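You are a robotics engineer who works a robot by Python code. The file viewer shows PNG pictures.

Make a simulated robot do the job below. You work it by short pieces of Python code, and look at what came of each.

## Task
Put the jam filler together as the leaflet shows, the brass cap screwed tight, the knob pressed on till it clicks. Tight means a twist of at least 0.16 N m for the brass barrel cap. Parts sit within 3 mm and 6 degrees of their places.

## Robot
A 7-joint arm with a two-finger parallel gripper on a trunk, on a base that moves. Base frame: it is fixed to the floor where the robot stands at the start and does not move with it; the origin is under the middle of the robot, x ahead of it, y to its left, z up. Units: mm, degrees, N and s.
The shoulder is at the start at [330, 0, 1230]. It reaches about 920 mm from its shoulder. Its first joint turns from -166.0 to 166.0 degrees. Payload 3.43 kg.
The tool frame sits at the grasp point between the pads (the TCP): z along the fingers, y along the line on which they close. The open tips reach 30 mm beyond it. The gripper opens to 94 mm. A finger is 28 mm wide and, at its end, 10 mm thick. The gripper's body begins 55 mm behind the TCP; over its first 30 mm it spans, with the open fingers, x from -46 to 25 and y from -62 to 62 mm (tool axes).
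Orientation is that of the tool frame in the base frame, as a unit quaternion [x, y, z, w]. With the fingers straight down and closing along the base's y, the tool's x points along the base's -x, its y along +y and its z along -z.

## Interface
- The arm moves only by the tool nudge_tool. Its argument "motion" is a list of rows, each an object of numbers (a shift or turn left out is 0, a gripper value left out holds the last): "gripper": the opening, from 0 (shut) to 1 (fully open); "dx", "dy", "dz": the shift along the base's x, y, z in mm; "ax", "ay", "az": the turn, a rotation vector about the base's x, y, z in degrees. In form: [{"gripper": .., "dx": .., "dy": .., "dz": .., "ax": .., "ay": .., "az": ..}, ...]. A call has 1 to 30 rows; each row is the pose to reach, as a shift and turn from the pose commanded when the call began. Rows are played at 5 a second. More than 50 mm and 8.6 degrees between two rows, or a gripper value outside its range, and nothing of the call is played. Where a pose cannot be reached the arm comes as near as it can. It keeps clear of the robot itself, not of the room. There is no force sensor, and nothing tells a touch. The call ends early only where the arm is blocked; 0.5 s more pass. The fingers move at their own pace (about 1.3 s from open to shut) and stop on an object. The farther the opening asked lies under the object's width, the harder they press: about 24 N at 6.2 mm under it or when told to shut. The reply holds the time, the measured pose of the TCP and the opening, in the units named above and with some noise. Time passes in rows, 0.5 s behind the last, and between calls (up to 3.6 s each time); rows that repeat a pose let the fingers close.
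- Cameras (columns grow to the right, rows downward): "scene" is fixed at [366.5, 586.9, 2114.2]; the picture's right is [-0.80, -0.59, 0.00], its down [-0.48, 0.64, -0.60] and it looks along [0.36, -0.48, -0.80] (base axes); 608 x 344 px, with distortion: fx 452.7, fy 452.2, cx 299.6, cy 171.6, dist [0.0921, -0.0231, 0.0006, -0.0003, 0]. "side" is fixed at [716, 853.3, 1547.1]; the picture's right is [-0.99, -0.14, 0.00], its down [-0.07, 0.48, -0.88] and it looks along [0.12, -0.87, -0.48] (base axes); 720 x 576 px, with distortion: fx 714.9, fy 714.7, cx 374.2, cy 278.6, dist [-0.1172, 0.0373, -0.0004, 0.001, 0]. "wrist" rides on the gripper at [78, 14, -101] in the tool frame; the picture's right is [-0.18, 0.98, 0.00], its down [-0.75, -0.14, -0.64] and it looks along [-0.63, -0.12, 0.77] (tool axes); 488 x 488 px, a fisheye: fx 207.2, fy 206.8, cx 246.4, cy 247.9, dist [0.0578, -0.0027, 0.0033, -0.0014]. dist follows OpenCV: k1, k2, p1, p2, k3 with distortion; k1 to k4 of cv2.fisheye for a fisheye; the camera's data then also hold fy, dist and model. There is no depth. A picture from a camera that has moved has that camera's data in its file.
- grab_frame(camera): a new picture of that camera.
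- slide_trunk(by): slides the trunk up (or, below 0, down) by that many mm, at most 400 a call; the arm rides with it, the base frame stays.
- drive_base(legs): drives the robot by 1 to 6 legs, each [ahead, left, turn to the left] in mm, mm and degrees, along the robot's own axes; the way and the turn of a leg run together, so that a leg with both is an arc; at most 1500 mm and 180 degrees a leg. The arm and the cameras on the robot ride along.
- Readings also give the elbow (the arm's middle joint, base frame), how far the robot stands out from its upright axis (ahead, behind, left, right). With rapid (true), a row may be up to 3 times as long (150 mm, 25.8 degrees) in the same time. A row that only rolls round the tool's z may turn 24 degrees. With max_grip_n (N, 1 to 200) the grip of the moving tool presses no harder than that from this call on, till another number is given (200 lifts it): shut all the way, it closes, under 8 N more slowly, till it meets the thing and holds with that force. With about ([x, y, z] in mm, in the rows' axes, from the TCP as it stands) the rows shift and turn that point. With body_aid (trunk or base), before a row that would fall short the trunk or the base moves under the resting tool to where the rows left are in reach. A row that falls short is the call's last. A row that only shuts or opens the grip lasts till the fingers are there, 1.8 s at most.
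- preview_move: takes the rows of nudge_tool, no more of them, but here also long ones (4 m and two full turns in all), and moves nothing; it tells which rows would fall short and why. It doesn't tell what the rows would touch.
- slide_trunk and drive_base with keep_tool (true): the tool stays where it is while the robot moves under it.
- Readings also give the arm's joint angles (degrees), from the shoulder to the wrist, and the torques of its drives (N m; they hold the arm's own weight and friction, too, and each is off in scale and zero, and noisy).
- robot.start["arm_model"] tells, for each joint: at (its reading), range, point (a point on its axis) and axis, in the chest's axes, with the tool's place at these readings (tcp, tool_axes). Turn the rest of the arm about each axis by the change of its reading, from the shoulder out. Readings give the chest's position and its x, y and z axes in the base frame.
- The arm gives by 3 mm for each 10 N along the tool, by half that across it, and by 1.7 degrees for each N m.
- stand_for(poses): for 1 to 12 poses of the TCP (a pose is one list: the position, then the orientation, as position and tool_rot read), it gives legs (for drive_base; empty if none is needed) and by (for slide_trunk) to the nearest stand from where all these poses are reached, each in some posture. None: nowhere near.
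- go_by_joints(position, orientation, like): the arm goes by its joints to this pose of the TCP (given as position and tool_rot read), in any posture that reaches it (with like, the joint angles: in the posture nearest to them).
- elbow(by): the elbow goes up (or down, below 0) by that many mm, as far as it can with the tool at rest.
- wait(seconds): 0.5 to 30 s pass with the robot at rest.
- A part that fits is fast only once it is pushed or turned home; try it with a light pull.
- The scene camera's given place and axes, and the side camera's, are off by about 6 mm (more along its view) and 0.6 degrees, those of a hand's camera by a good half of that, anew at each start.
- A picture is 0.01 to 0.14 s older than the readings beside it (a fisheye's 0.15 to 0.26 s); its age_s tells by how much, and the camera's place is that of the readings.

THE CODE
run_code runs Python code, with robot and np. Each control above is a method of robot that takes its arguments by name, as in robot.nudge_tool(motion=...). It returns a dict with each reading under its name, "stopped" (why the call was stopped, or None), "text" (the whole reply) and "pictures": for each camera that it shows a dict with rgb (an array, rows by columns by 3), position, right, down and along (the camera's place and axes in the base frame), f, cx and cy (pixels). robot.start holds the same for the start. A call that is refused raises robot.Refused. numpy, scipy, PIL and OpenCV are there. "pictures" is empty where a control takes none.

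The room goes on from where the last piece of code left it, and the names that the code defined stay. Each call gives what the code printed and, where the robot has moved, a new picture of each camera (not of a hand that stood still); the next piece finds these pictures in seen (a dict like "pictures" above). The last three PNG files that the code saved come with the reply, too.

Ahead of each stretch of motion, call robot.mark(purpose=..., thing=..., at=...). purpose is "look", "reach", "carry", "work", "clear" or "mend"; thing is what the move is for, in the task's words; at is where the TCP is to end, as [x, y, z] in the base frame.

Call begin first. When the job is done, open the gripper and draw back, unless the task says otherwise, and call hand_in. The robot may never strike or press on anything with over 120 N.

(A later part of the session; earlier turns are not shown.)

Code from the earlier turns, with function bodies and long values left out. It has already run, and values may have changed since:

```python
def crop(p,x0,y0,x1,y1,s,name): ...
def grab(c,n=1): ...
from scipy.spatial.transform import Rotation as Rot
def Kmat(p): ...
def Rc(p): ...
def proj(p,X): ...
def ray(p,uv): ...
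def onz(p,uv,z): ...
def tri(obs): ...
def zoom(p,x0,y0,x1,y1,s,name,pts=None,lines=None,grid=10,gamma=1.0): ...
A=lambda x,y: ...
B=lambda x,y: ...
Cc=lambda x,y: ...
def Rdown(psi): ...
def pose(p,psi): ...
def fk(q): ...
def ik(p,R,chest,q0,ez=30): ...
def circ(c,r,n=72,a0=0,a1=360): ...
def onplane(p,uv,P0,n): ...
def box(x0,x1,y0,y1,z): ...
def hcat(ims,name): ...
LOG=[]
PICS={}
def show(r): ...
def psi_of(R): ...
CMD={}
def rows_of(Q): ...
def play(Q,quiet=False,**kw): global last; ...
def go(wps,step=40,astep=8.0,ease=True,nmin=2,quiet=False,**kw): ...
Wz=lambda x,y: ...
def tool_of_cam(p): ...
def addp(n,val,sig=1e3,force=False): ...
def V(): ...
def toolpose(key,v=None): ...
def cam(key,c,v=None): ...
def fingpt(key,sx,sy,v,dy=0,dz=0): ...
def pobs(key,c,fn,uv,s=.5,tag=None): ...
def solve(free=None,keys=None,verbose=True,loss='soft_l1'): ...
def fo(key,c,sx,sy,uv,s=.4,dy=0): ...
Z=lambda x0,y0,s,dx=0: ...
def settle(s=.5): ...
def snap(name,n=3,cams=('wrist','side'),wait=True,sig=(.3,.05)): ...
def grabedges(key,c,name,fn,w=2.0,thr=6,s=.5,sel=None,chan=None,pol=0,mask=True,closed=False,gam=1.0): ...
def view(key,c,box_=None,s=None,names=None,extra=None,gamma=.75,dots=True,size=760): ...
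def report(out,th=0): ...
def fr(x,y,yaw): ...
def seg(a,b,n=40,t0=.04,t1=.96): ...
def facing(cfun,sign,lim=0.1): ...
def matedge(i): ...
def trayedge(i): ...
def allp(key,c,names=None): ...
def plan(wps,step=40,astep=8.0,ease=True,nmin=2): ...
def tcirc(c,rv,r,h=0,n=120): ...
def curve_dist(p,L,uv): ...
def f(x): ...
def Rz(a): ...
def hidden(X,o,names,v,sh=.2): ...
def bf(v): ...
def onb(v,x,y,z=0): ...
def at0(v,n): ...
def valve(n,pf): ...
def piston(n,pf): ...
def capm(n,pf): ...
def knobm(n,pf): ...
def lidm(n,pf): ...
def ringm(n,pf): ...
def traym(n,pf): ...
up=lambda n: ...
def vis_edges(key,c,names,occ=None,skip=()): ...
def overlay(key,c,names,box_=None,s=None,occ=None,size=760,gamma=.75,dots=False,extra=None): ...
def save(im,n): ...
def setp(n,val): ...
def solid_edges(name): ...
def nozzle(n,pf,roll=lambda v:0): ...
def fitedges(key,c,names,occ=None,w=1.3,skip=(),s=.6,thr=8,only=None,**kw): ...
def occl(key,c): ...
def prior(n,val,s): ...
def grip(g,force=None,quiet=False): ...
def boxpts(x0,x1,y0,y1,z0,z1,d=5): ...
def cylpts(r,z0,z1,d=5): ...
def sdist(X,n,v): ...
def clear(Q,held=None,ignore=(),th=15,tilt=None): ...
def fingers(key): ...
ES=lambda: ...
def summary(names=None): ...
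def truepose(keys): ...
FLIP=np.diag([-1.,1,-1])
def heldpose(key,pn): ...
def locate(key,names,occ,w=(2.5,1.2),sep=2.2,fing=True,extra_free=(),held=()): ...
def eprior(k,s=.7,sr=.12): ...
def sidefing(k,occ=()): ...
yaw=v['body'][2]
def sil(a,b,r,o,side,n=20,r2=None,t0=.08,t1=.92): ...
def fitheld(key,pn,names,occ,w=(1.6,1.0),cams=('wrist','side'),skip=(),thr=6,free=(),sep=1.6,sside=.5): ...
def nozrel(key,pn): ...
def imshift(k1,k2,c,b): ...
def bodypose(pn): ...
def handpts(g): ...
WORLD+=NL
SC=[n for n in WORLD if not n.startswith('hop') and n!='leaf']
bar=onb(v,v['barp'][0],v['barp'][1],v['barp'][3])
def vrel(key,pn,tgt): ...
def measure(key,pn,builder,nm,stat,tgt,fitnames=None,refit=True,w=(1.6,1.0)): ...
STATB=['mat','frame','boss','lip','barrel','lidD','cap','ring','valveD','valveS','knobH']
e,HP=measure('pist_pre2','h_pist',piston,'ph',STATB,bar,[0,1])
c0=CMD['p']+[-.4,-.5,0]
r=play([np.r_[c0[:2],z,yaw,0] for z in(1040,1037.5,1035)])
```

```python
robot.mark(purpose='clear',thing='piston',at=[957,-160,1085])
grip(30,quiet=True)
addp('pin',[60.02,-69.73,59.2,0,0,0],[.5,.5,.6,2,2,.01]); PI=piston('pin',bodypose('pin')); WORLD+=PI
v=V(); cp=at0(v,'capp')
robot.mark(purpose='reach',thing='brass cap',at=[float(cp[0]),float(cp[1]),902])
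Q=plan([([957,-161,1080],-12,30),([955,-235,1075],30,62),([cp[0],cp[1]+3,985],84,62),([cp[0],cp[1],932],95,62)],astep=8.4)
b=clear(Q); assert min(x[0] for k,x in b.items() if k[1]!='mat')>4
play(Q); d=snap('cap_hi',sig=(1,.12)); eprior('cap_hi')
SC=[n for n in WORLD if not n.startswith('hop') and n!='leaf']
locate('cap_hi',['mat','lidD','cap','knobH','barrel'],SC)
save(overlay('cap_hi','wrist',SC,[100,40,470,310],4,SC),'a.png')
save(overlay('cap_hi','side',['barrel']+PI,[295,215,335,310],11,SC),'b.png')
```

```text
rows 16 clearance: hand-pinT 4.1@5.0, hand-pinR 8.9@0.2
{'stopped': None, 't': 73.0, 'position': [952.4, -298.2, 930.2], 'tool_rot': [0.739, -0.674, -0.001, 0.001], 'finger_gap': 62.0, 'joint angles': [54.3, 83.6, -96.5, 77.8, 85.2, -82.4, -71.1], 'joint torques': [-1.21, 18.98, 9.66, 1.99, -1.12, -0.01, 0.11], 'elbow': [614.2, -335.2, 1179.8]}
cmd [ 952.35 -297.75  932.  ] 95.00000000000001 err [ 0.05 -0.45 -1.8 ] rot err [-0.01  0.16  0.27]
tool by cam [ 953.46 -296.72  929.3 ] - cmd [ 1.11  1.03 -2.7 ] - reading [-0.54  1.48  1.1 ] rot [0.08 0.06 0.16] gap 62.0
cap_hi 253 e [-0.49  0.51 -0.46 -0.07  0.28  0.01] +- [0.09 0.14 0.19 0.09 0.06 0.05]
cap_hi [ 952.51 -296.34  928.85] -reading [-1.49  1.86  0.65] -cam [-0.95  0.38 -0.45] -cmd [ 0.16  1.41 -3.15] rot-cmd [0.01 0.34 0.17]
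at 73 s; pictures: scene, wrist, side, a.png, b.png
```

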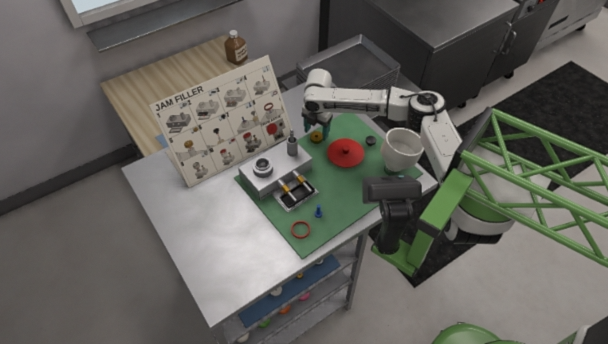

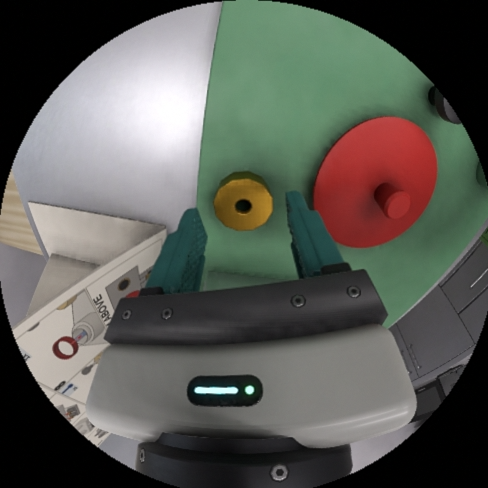

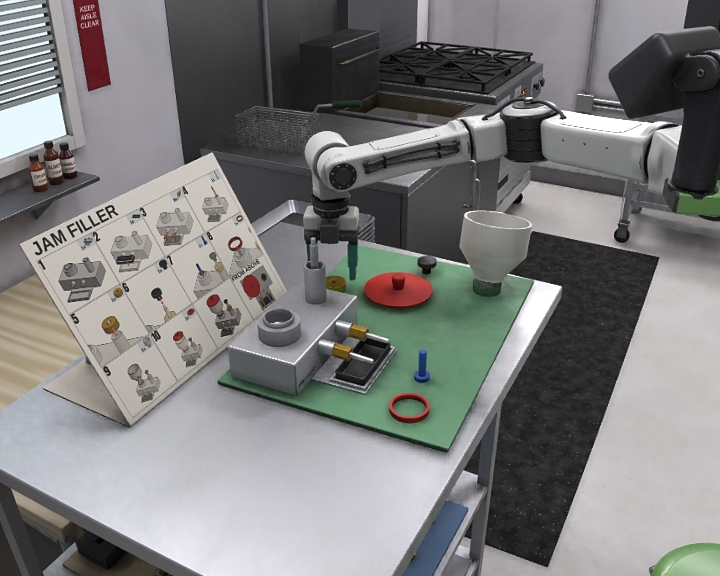

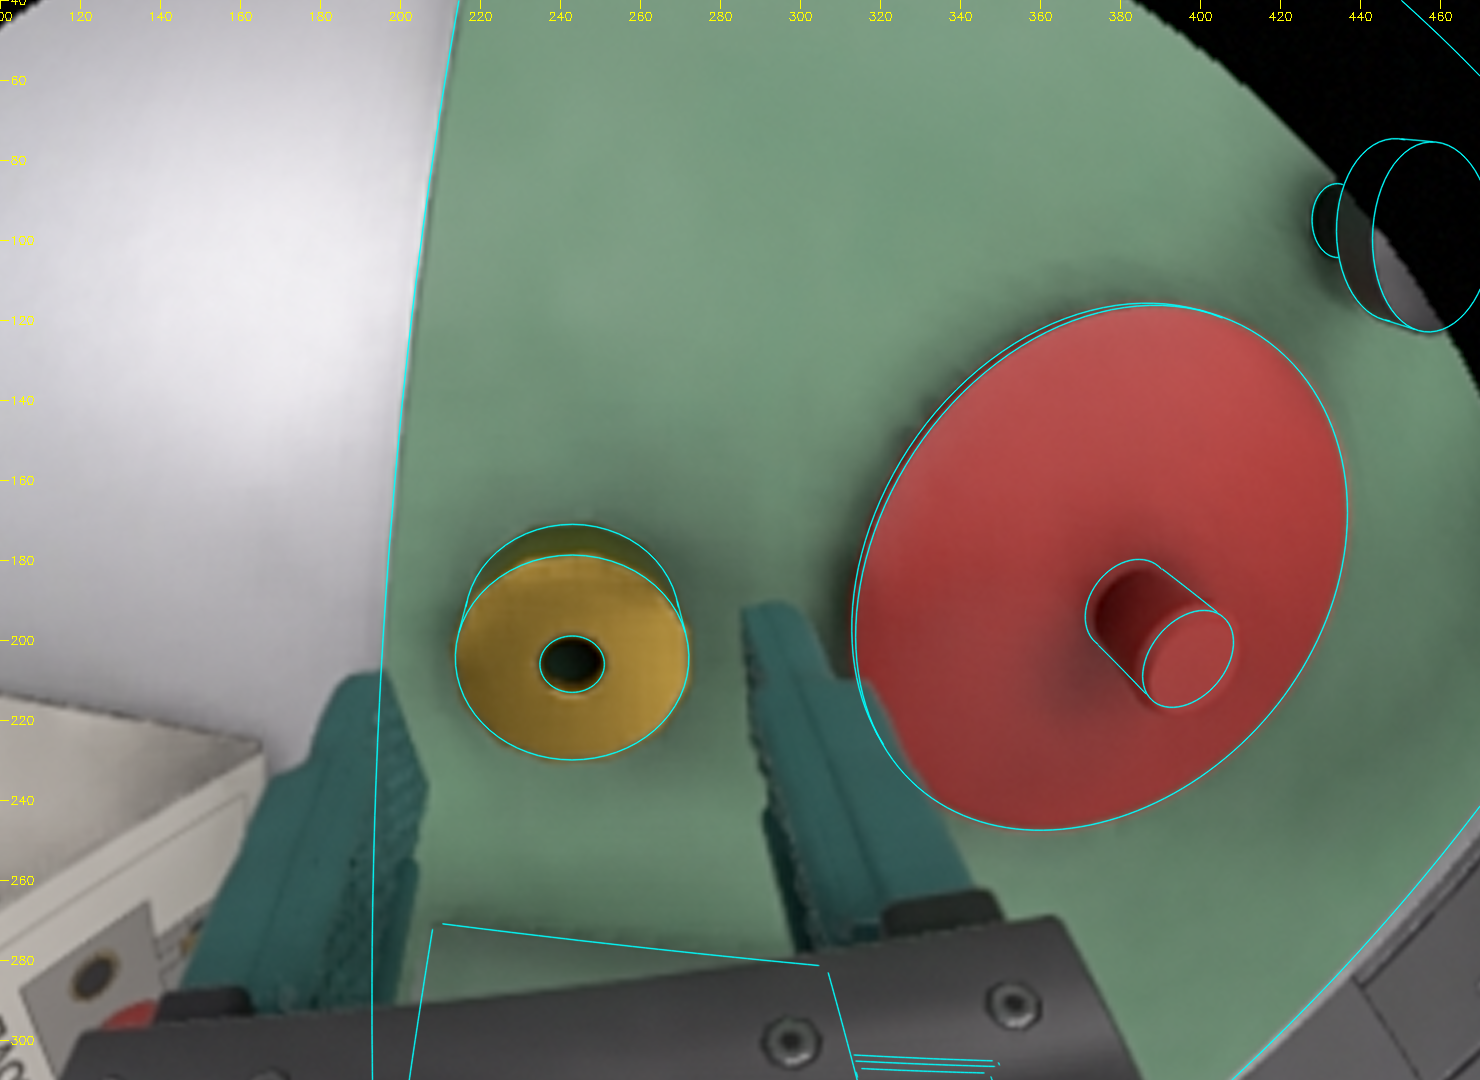

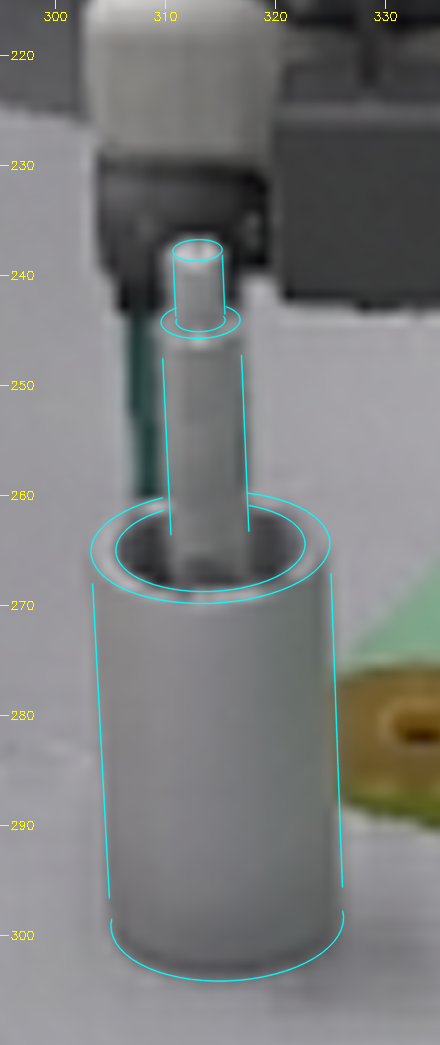

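```python
r=go([([cp[0],cp[1]-.7,904.2],None)],step=12)
d=snap('cap_at',sig=(1,.12)); eprior('cap_at'); locate('cap_at',['mat','lidD','cap','knobH'],SC)
t,Rt=toolpose('cap_at'); print('cap in hand frame',(cp-t)@Rt@FLIP)
save(overlay('cap_at','wrist',['cap'],[190,165,300,270],9,SC),'a.png')
```

```text
{'stopped': None, 't': 74.5, 'position': [952.4, -298.1, 903.8], 'tool_rot': [0.738, -0.675, -0.002, 0.0], 'finger_gap': 62.0, 'joint angles': [53.7, 81.5, -98.3, 76.0, 83.8, -80.1, -71.7], 'joint torques': [-0.62, 19.44, 9.58, 2.7, -1.07, -0.05, 0.17], 'elbow': [616.9, -332.9, 1170.1]}
cmd [ 952.35 -298.45  904.2 ] 95.00000000000001 err [ 0.05  0.35 -0.4 ] rot err [0.15 0.17 0.11]
tool by cam [ 953.63 -298.25  903.66] - cmd [ 1.28  0.21 -0.54] - reading [ 1.33 -0.15 -0.34] rot [0.06 0.23 0.18] gap 62.0
cap_at 262 e [-1.25  1.31  0.41 -0.1  -0.02 -0.13] +- [0.07 0.12 0.17 0.07 0.06 0.05]
cap_at [ 951.92 -297.07  904.07] -reading [-0.38  1.03  0.07] -cam [-1.7   1.18  0.41] -cmd [-0.43  1.38 -0.13] rot-cmd [-0.03  0.21  0.06]
cap in hand frame [ -0.8   -0.03 -33.6 ]
at 75 s; pictures: scene, wrist, side, a.png
```

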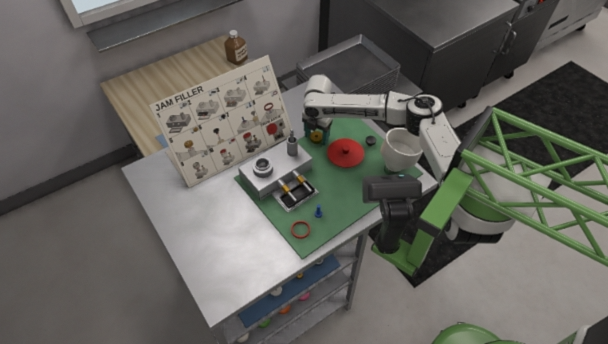

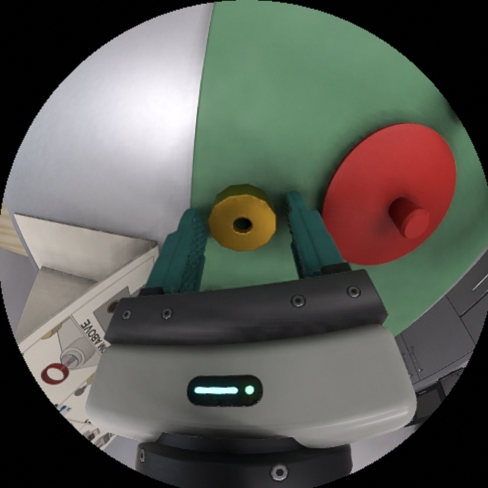

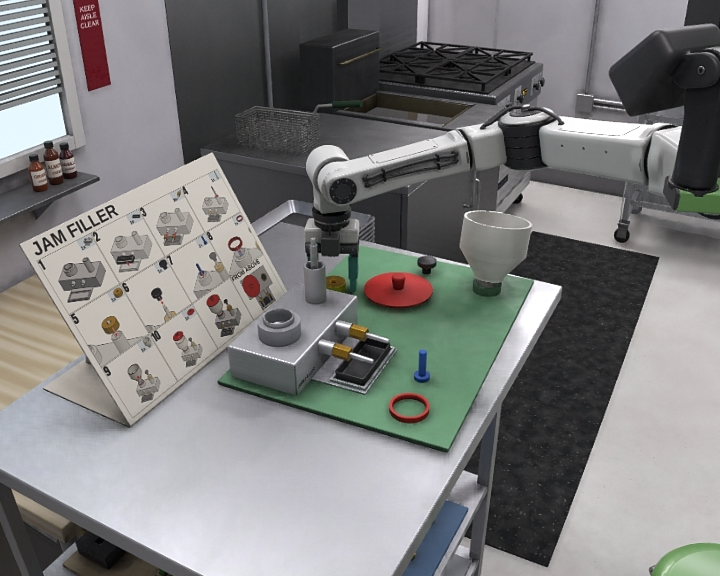

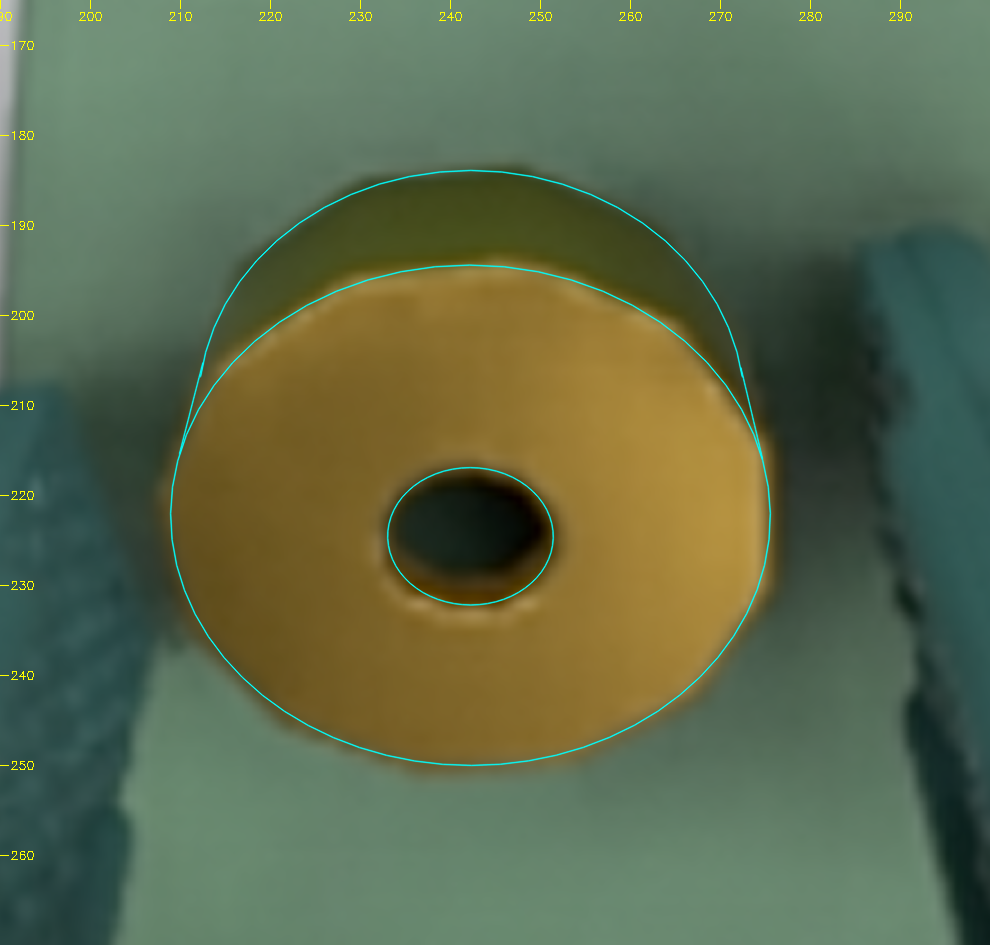

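```python
play([np.r_[CMD['p']+[0,-.6,0],CMD['psi'],62],np.r_[CMD['p']+[0,-.6,0],CMD['psi'],0]],max_grip_n=16)
if LOG[-1][1]['finger_gap']>47: settle(.6); show(LOG[-1][1]|{'text':''})
print(LOG[-1][1]['finger_gap'])
assert 41<LOG[-1][1]['finger_gap']<47
WORLD.remove('cap'); SC=[n for n in WORLD if not n.startswith('hop') and n!='leaf']
CAPP=cylpts(23,16,34,4)
robot.mark(purpose='carry',thing='brass cap',at=[float(bar[0]),float(bar[1]),1015])
Q=plan([([952,-296,950],102),([953,-262,1060],145),([955,-185,1098],190),([bar[0],bar[1],1094],203)],astep=8.4)
Q=np.vstack([Q,[np.r_[bar[:2],1086,203,0]]])
b=clear(Q,CAPP); assert min(x[0] for k,x in b.items() if k[1]!='mat')>4
print(robot.preview_move(motion=rows_of(Q))['text'])
```

```text
{'stopped': None, 't': 76.5, 'position': [951.9, -298.6, 903.3], 'tool_rot': [0.738, -0.675, -0.002, 0.0], 'finger_gap': 46.1, 'joint angles': [53.8, 81.4, -98.3, 76.1, 83.7, -80.1, -71.6], 'joint torques': [-0.78, 18.75, 9.31, 2.24, -0.58, -0.22, 0.16], 'elbow': [618.6, -336.1, 1171.9]}
cmd [ 952.35 -299.05  904.2 ] 95.00000000000001 err [-0.45  0.45 -0.9 ] rot err [0.15 0.17 0.11]
46.1
rows 16 clearance: held-mat 5.0@0.2, hand-mat 9.0@0.2
Traceback (most recent call last):
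  File "code66", line 11, in <module>
    b=clear(Q,CAPP); assert min(x[0] for k,x in b.items() if k[1]!='mat')>4
                            ~~~^^^^^^^^^^^^^^^^^^^^^^^^^^^^^^^^^^^^^^^^^^
ValueError: min() iterable argument is empty
at 77 s; pictures: scene, wrist, side
```

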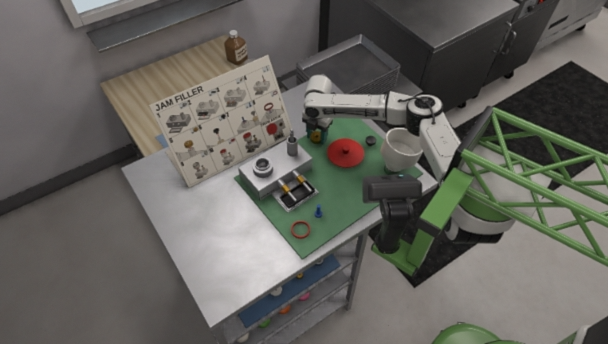

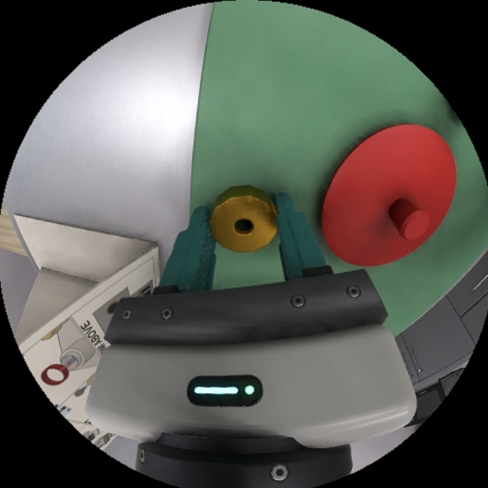

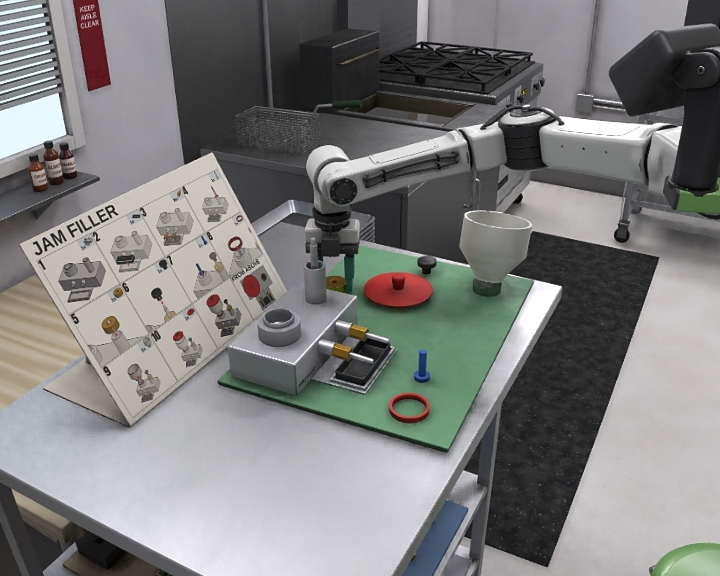

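```python
def ok(b,m=4): assert min([99]+[x[0] for k,x in b.items() if k[1]!='mat'])>m
play(Q); d=snap('cap_pre',sig=(1,.12)); eprior('cap_pre')
addp('h_cap',[-.3,.45,-33,0,0,0],[1.5,.6,1.2,1,1.5,.01])
prior('cd',[22.9,16.9,6.2],[.2,.3,.2])
pf=heldpose('cap_pre','h_cap'); HC=capm('ch',pf)
locate('cap_pre',['mat','boss','lip','barrel','lidD','ring','valveD','valveS','knobH','frame'],SC+HC)
fitheld('cap_pre','h_cap',HC,SC+HC,w=(2,1.2))
fitheld('cap_pre','pin',PI[1:],SC+HC,w=(1.3,1.))
v=V(); pc,Rp=bodypose('pin')(v); tip=pc+Rp[:,2]*v['pd'][5]; print('tip',tip,'barrel',bar); vrel('cap_pre','h_cap',tip)
hcat([overlay('cap_pre','wrist',['barrel']+HC+PI,[195,140,295,270],7.5,SC+HC+fingers('cap_pre'),dots=True),overlay('cap_pre','side',['barrel']+HC+PI,[285,195,345,285],11,SC+HC+fingers('cap_pre'),dots=True)],'a.png')
```

```text
{'stopped': None, 't': 80.0, 'position': [957.4, -160.9, 1086.7], 'tool_rot': [0.98, 0.199, -0.001, 0.002], 'finger_gap': 46.1, 'joint angles': [47.5, 95.4, -86.1, 89.8, 95.3, -94.0, -160.4], 'joint torques': [0.43, 18.68, 10.94, 1.86, -1.13, -0.02, 0.26], 'elbow': [644.6, -307.5, 1267.6]}
cmd [ 955.8  -160.31 1086.  ] 203.0 err [ 1.6  -0.59  0.7 ] rot err [-0.25  0.07 -0.04]
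tool by cam [ 957.45 -158.64 1086.62] - cmd [1.65 1.66 0.62] - reading [ 0.05  2.16 -0.18] rot [-0.1   0.14 -0.01] gap 46.1
cap_pre 442 e [-0.62 -1.15  0.2  -0.2   0.06  0.14] +- [0.13 0.13 0.19 0.03 0.05 0.04]
cap_pre [ 957.09 -160.19 1086.81] -reading [-0.31  0.61  0.01] -cam [-0.36 -1.54  0.2 ] -cmd [1.29 0.12 0.81] rot-cmd [-0.31  0.19  0.13]
h_cap [ -0.16   0.49 -32.38   0.09  -0.21   0.  ] +- [0.2  0.14 0.24 0.53 0.41 0.01]
pin [ 60.03 -69.73  59.2   -0.14   0.22   0.  ] +- [0.49 0.5  0.6  1.74 1.02 0.01]
tip [ 956.3  -160.15 1043.66] barrel [ 955.8  -160.31  994.57]
bottom - target [ 0.75 -0.2  10.77] tilt (x,y) deg [0.35 0.47]
at 81 s; pictures: scene, wrist, side, a.png
```

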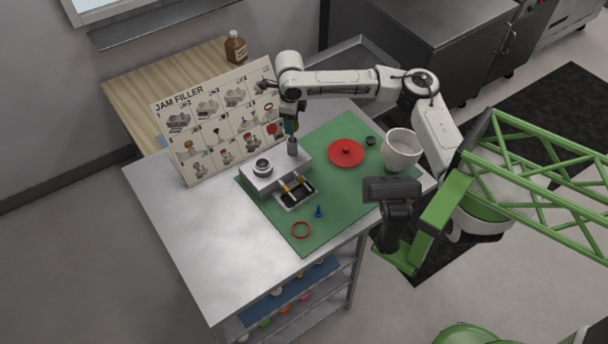

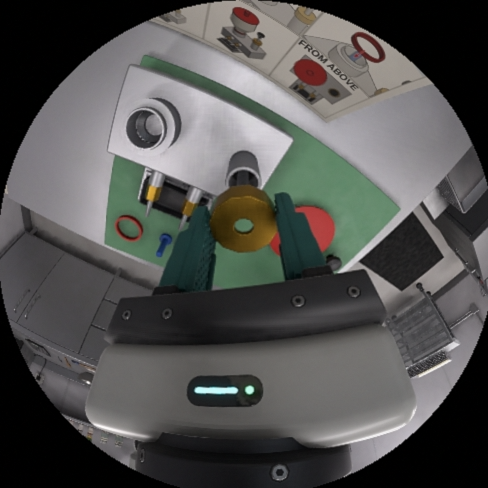

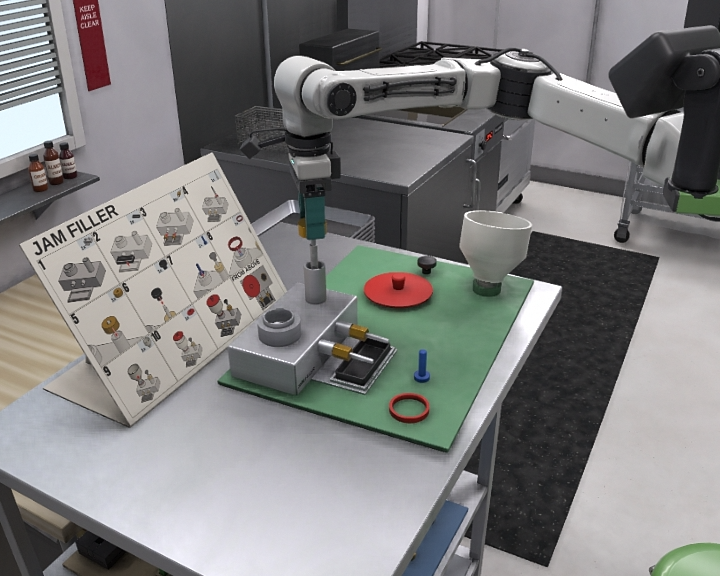

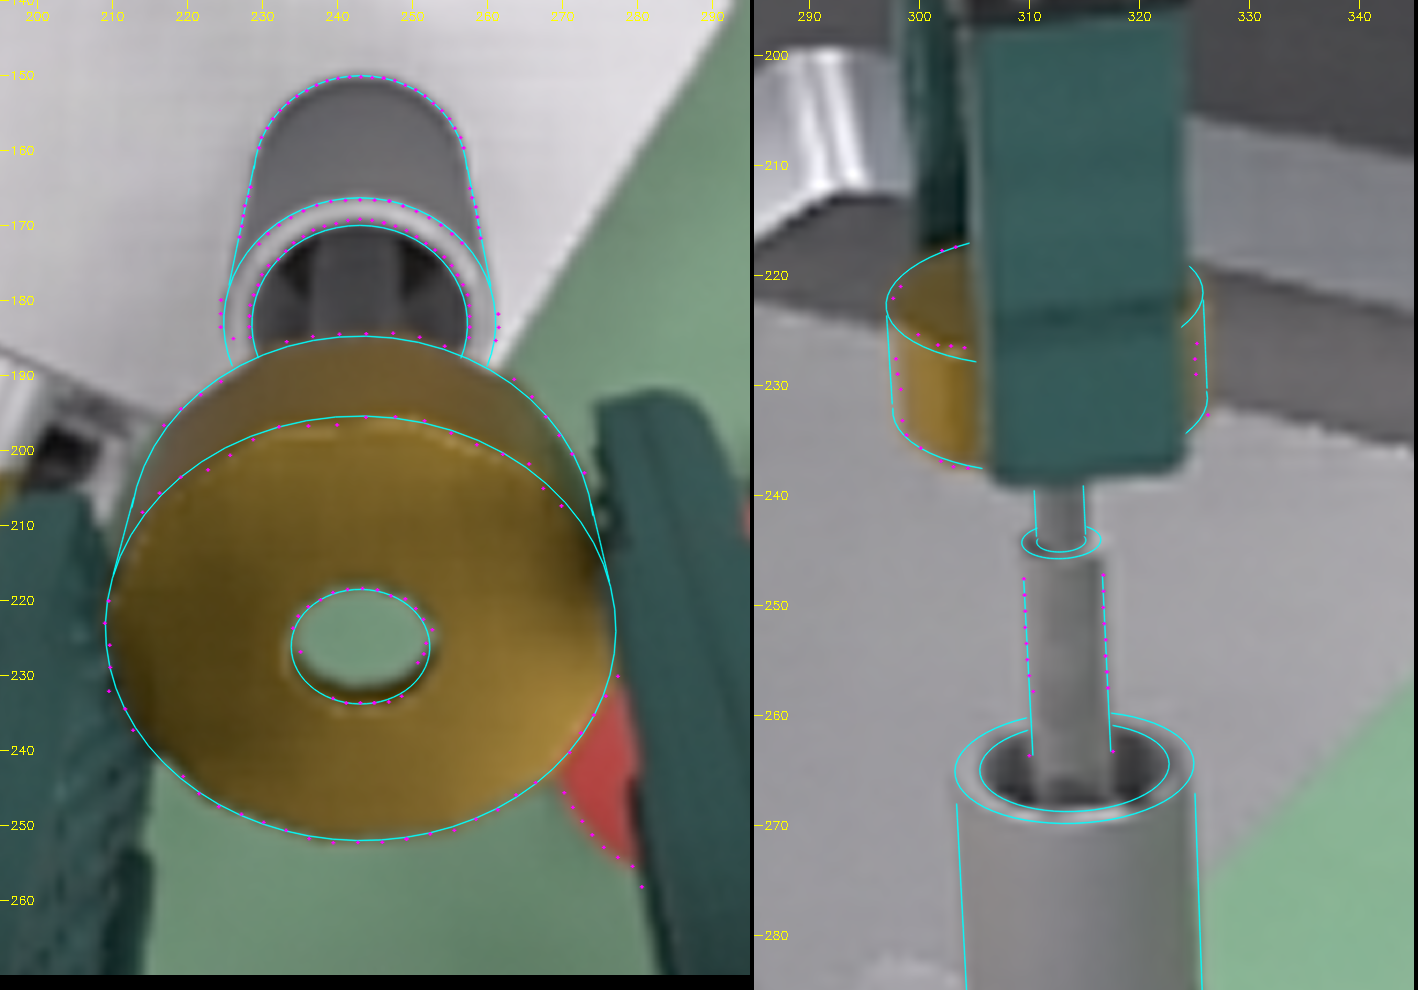

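```python
c0=CMD['p']+[-.7,0,0]
r=play([np.r_[c0+[0,0,-z],203,0] for z in(6,14,21,27,31,33)])
STATC=['mat','boss','lip','barrel','lidD','ring','valveD','valveS','knobH','frame']
e,HC=measure('cap_a','h_cap',capm,'ch',STATC,bar,refit=False)
hcat([overlay('cap_a','wrist',['barrel']+HC+PI,[195,150,295,270],8,SC+HC+fingers('cap_a')),overlay('cap_a','side',['barrel']+HC+PI,[285,215,345,295],11,SC+HC+fingers('cap_a'))],'a.png')
```

```text
{'stopped': None, 't': 82.0, 'position': [954.9, -160.1, 1053.3], 'tool_rot': [0.98, 0.198, -0.001, 0.002], 'finger_gap': 46.1, 'joint angles': [47.9, 92.3, -87.9, 91.1, 92.2, -92.1, -159.7], 'joint torques': [-1.06, 18.56, 11.28, 1.23, -1.19, -0.07, 0.09], 'elbow': [646.2, -311.0, 1244.7]}
cmd [ 955.1  -160.31 1053.  ] 203.0 err [-0.2   0.21  0.3 ] rot err [-0.25  0.07 -0.16]
tool by cam [ 956.25 -158.65 1053.98] - cmd [1.15 1.66 0.98] - reading [1.25 1.35 0.58] rot [-0.22  0.09 -0.01] gap 46.1
cap_a 417 e [-1.12 -0.6  -0.91 -0.06  0.09  0.14] +- [0.11 0.14 0.17 0.04 0.05 0.04]
cap_a [ 955.39 -159.64 1053.07] -reading [ 0.39  0.36 -0.33] -cam [-0.85 -0.99 -0.91] -cmd [0.3  0.66 0.07] rot-cmd [-0.28  0.17  0.13]
bottom - target [-0.43  0.51 26.12] tilt (x,y) deg [0.33 0.44]
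at 83 s; pictures: scene, wrist, side, a.png
```

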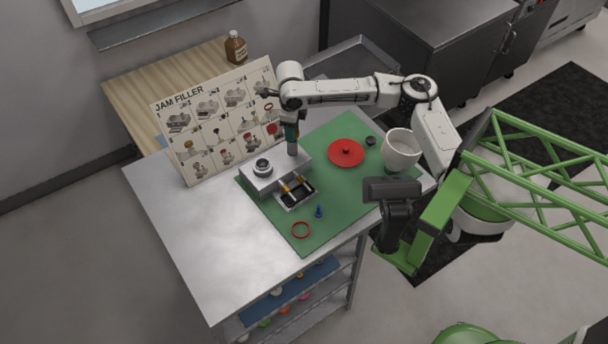

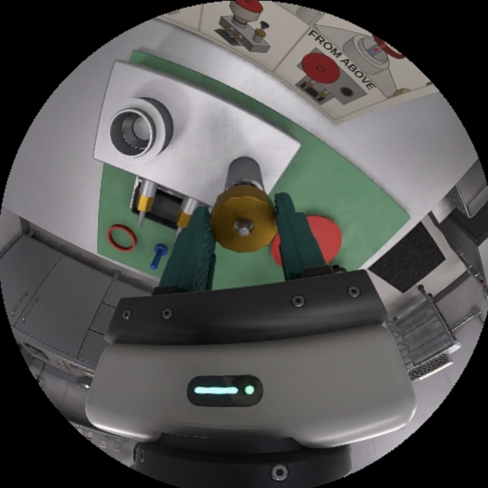

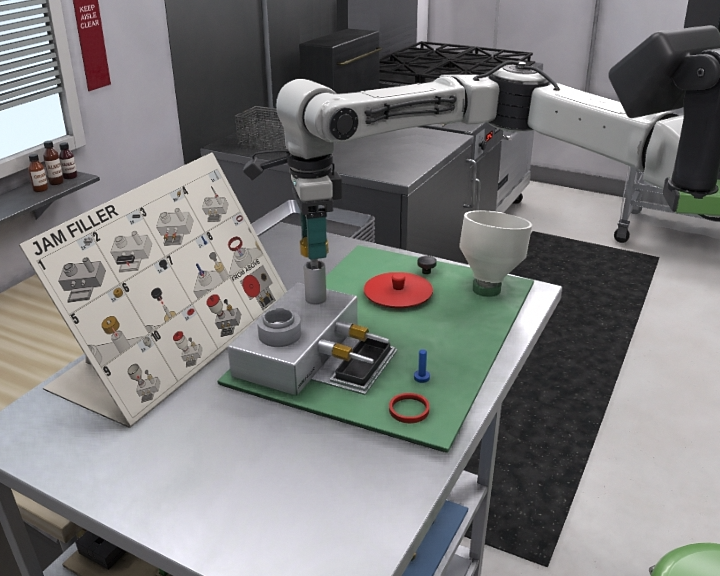

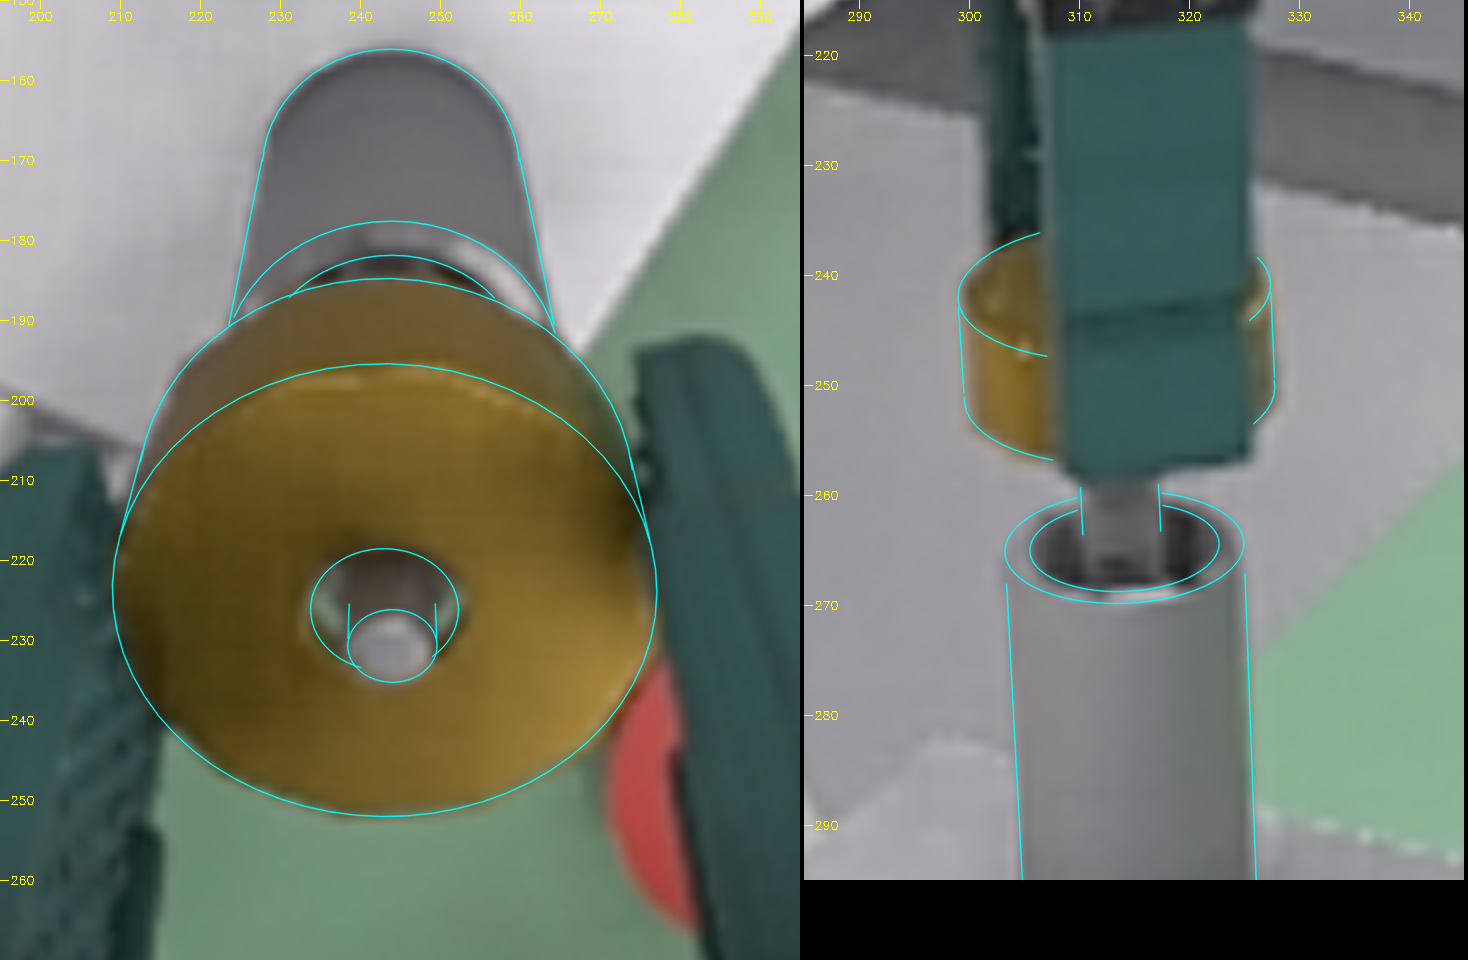

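```python
c0=CMD['p']+[.4,-.4,0]
r=play([np.r_[c0+[0,0,-z],203,0] for z in(2,4.5,7.5)]); assert r['position'][2]-CMD['p'][2]<2.4
r=play([np.r_[c0+[0,0,-z],203,0] for z in(13,19,23.5,26.5,29,31.5)])
```

```text
{'stopped': None, 't': 83.6, 'position': [955.0, -161.3, 1045.6], 'tool_rot': [0.98, 0.198, -0.001, 0.002], 'finger_gap': 46.1, 'joint angles': [48.0, 91.6, -88.4, 91.3, 91.5, -91.7, -159.6], 'joint torques': [-0.1, 18.09, 10.78, 1.64, -1.16, -0.01, 0.2], 'elbow': [644.9, -310.1, 1240.1]}
cmd [ 955.5  -160.71 1045.5 ] 203.0 err [-0.5  -0.59  0.1 ] rot err [-0.25  0.07 -0.16]
{'stopped': None, 't': 85.0, 'position': [955.1, -162.2, 1022.8], 'tool_rot': [0.98, 0.198, -0.001, 0.001], 'finger_gap': 45.8, 'joint angles': [48.0, 89.5, -90.3, 91.2, 89.4, -89.9, -159.7], 'joint torques': [-1.49, 17.15, 10.44, 2.2, -0.83, 0.15, 0.18], 'elbow': [644.8, -313.0, 1229.4]}
cmd [ 955.5  -160.71 1021.5 ] 203.0 err [-0.4  -1.49  1.3 ] rot err [-0.14  0.09 -0.16]
at 85 s; pictures: scene, wrist, side
```

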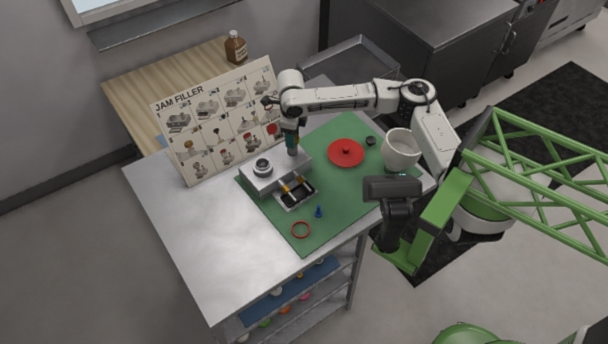

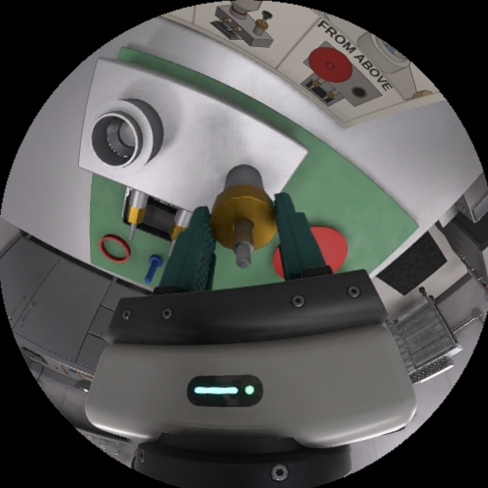

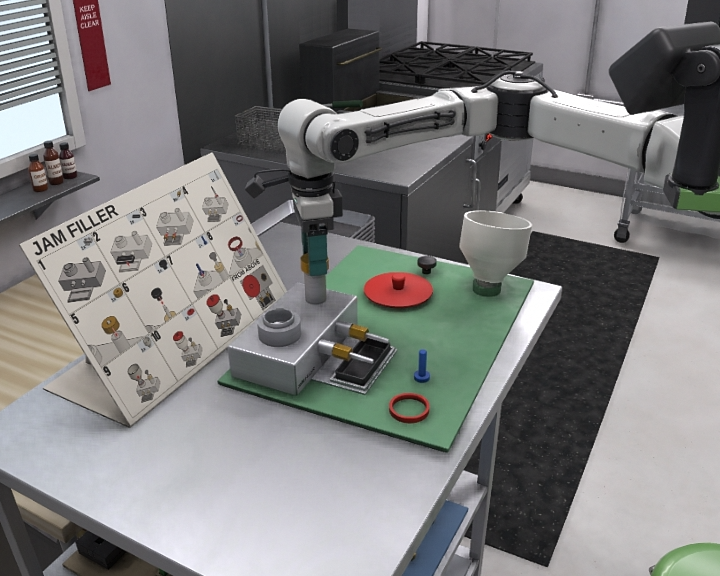

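```python
r=play([np.r_[CMD['p']+[.2,.3,-z],203,0] for z in(1.5,3)])
e,HC=measure('cap_b','h_cap',capm,'ch',STATC,bar,refit=True)
print(PICS['cap_b']['r']['joint torques'])
hcat([overlay('cap_b','wrist',['barrel']+HC+PI,[195,150,295,280],7.5,SC+HC+fingers('cap_b')),overlay('cap_b','side',['barrel']+HC+PI,[285,230,345,310],11,SC+HC+fingers('cap_b'))],'a.png')
```

```text
{'stopped': None, 't': 85.5, 'position': [955.2, -162.2, 1022.7], 'tool_rot': [0.98, 0.198, -0.001, 0.002], 'finger_gap': 45.8, 'joint angles': [47.9, 89.5, -90.3, 91.0, 89.3, -89.9, -159.7], 'joint torques': [-2.39, 15.14, 8.88, 2.02, -0.95, 0.6, 0.18], 'elbow': [645.1, -311.2, 1229.6]}
cmd [ 955.7  -160.41 1018.5 ] 203.0 err [-0.5  -1.79  4.2 ] rot err [-0.25  0.07 -0.16]
tool by cam [ 956.15 -158.66 1022.64] - cmd [0.45 1.75 4.14] - reading [0.85 3.44 0.04] rot [-0.26  0.12 -0.13] gap 45.8
cap_b 380 e [-0.85 -1.29 -0.39 -0.13  0.02  0.11] +- [0.11 0.13 0.16 0.03 0.05 0.04]
cap_b [ 955.57 -160.34 1022.25] -reading [ 0.27  1.76 -0.35] -cam [-0.58 -1.69 -0.38] -cmd [-0.13  0.06  3.75] rot-cmd [-0.39  0.14 -0.02]
h_cap [ -0.52   0.47 -32.63   0.02  -0.01   0.  ] +- [0.18 0.13 0.26 0.54 0.45 0.01]
bottom - target [ 0.08 -0.1  -4.95] tilt (x,y) deg [0.14 0.41]
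[-2.34, 15.62, 9.03, 2.29, -0.83, 0.57, 0.13]
at 86 s; pictures: scene, wrist, side, a.png
```

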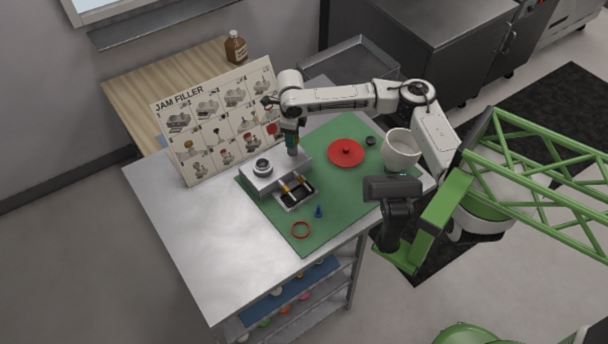

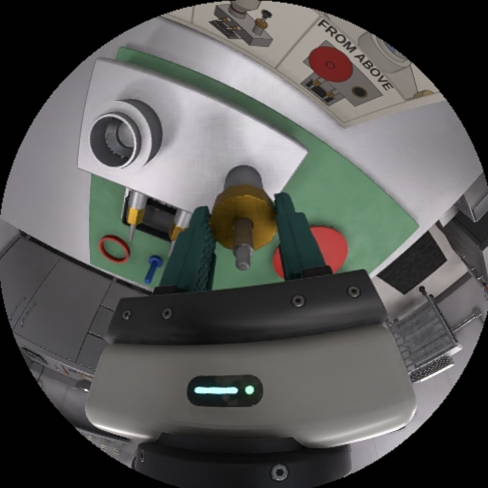

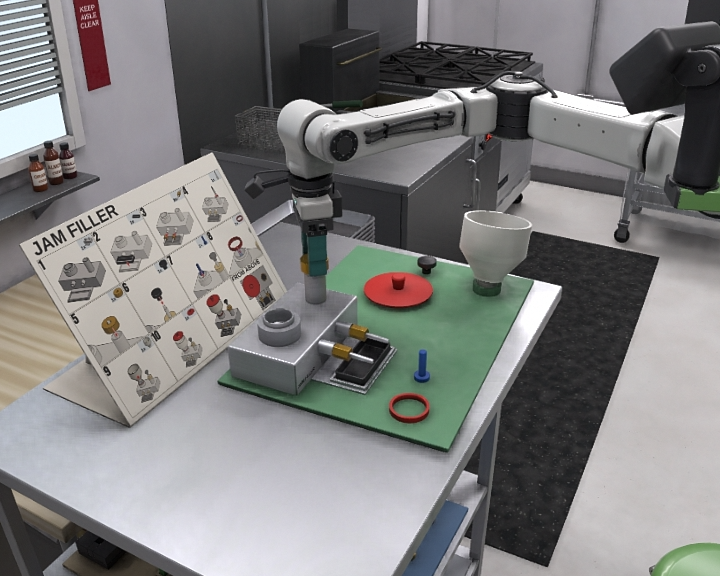

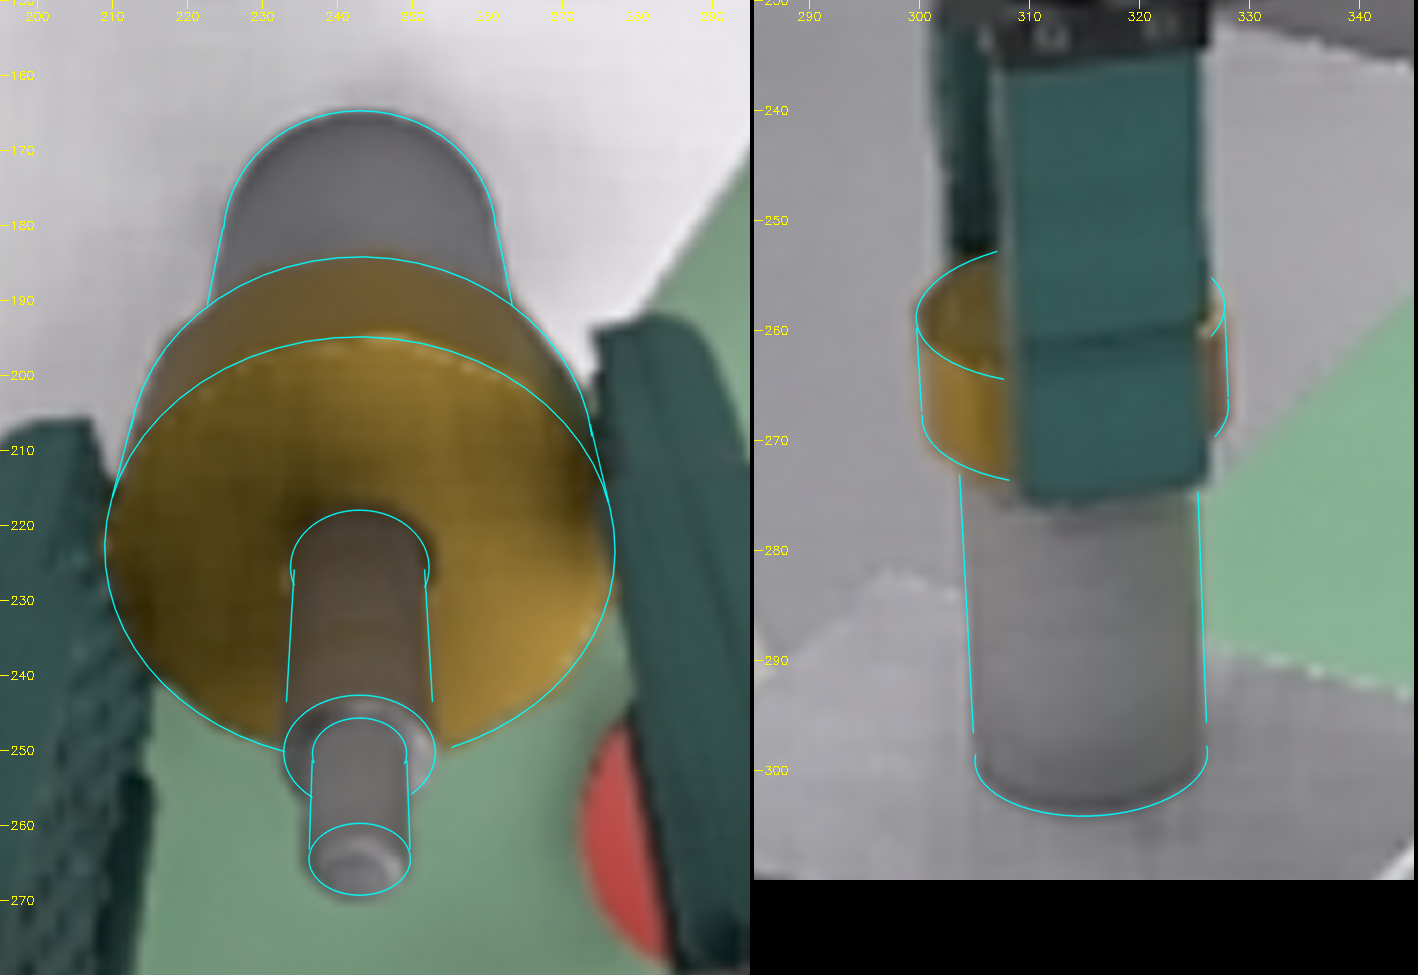

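```python
robot.mark(purpose='work',thing='brass cap',at=[955.7,-160.8,1016])
def turn(deg,dz=0,step=20,dxy=(0,0)):
    n=int(np.ceil(abs(deg)/(step if dz==0 and dxy==(0,0) else 8.4))); p0=CMD['p'].copy(); s0=CMD['psi']
    r=play([np.r_[p0+np.array([dxy[0],dxy[1],dz])*(i+1)/n,s0+deg*(i+1)/n,CMD['g']] for i in range(n)],quiet=True)
    print('psi',round(CMD['psi'],1),'pos',r['position'],'err',np.array(r['position'])-CMD['p'],'rot',np.degrees((Rot.from_quat(r['tool_rot'])*Rdown(CMD['psi']).inv()).as_rotvec()),'gap',r['finger_gap'],'j7',r['joint angles'][6],'tq',r['joint torques']); return r
r=turn(-16,dz=.5,dxy=(0,-.5)); r=turn(-80)
d=snap('cap_c',wait=False)
hcat([zoom(PICS[k]['wrist'],195,170,295,280,7.5,None,gamma=.7) for k in('cap_b','cap_c')],'a.png')
```

```text
psi 187.0 pos [955.7, -161.5, 1021.0] err [ 0.   -0.59  2.  ] rot [-0.   -0.    0.11] gap 45.4 j7 -144.2 tq [-0.3, 17.0, 9.78, 1.7, -1.12, 0.24, 0.32]
psi 107.0 pos [955.7, -161.5, 1020.6] err [ 0.   -0.59  1.6 ] rot [-0.09  0.07 -0.33] gap 45.4 j7 -63.6 tq [0.78, 16.92, 9.68, 2.09, -0.82, -0.48, 0.2]
tool by cam [ 957.23 -160.28 1020.48] - cmd [1.53 0.63 1.48] - reading [ 1.53  1.22 -0.12] rot [-0.01 -0.04 -0.27] gap 45.4
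at 88 s; pictures: scene, wrist, side, a.png
```

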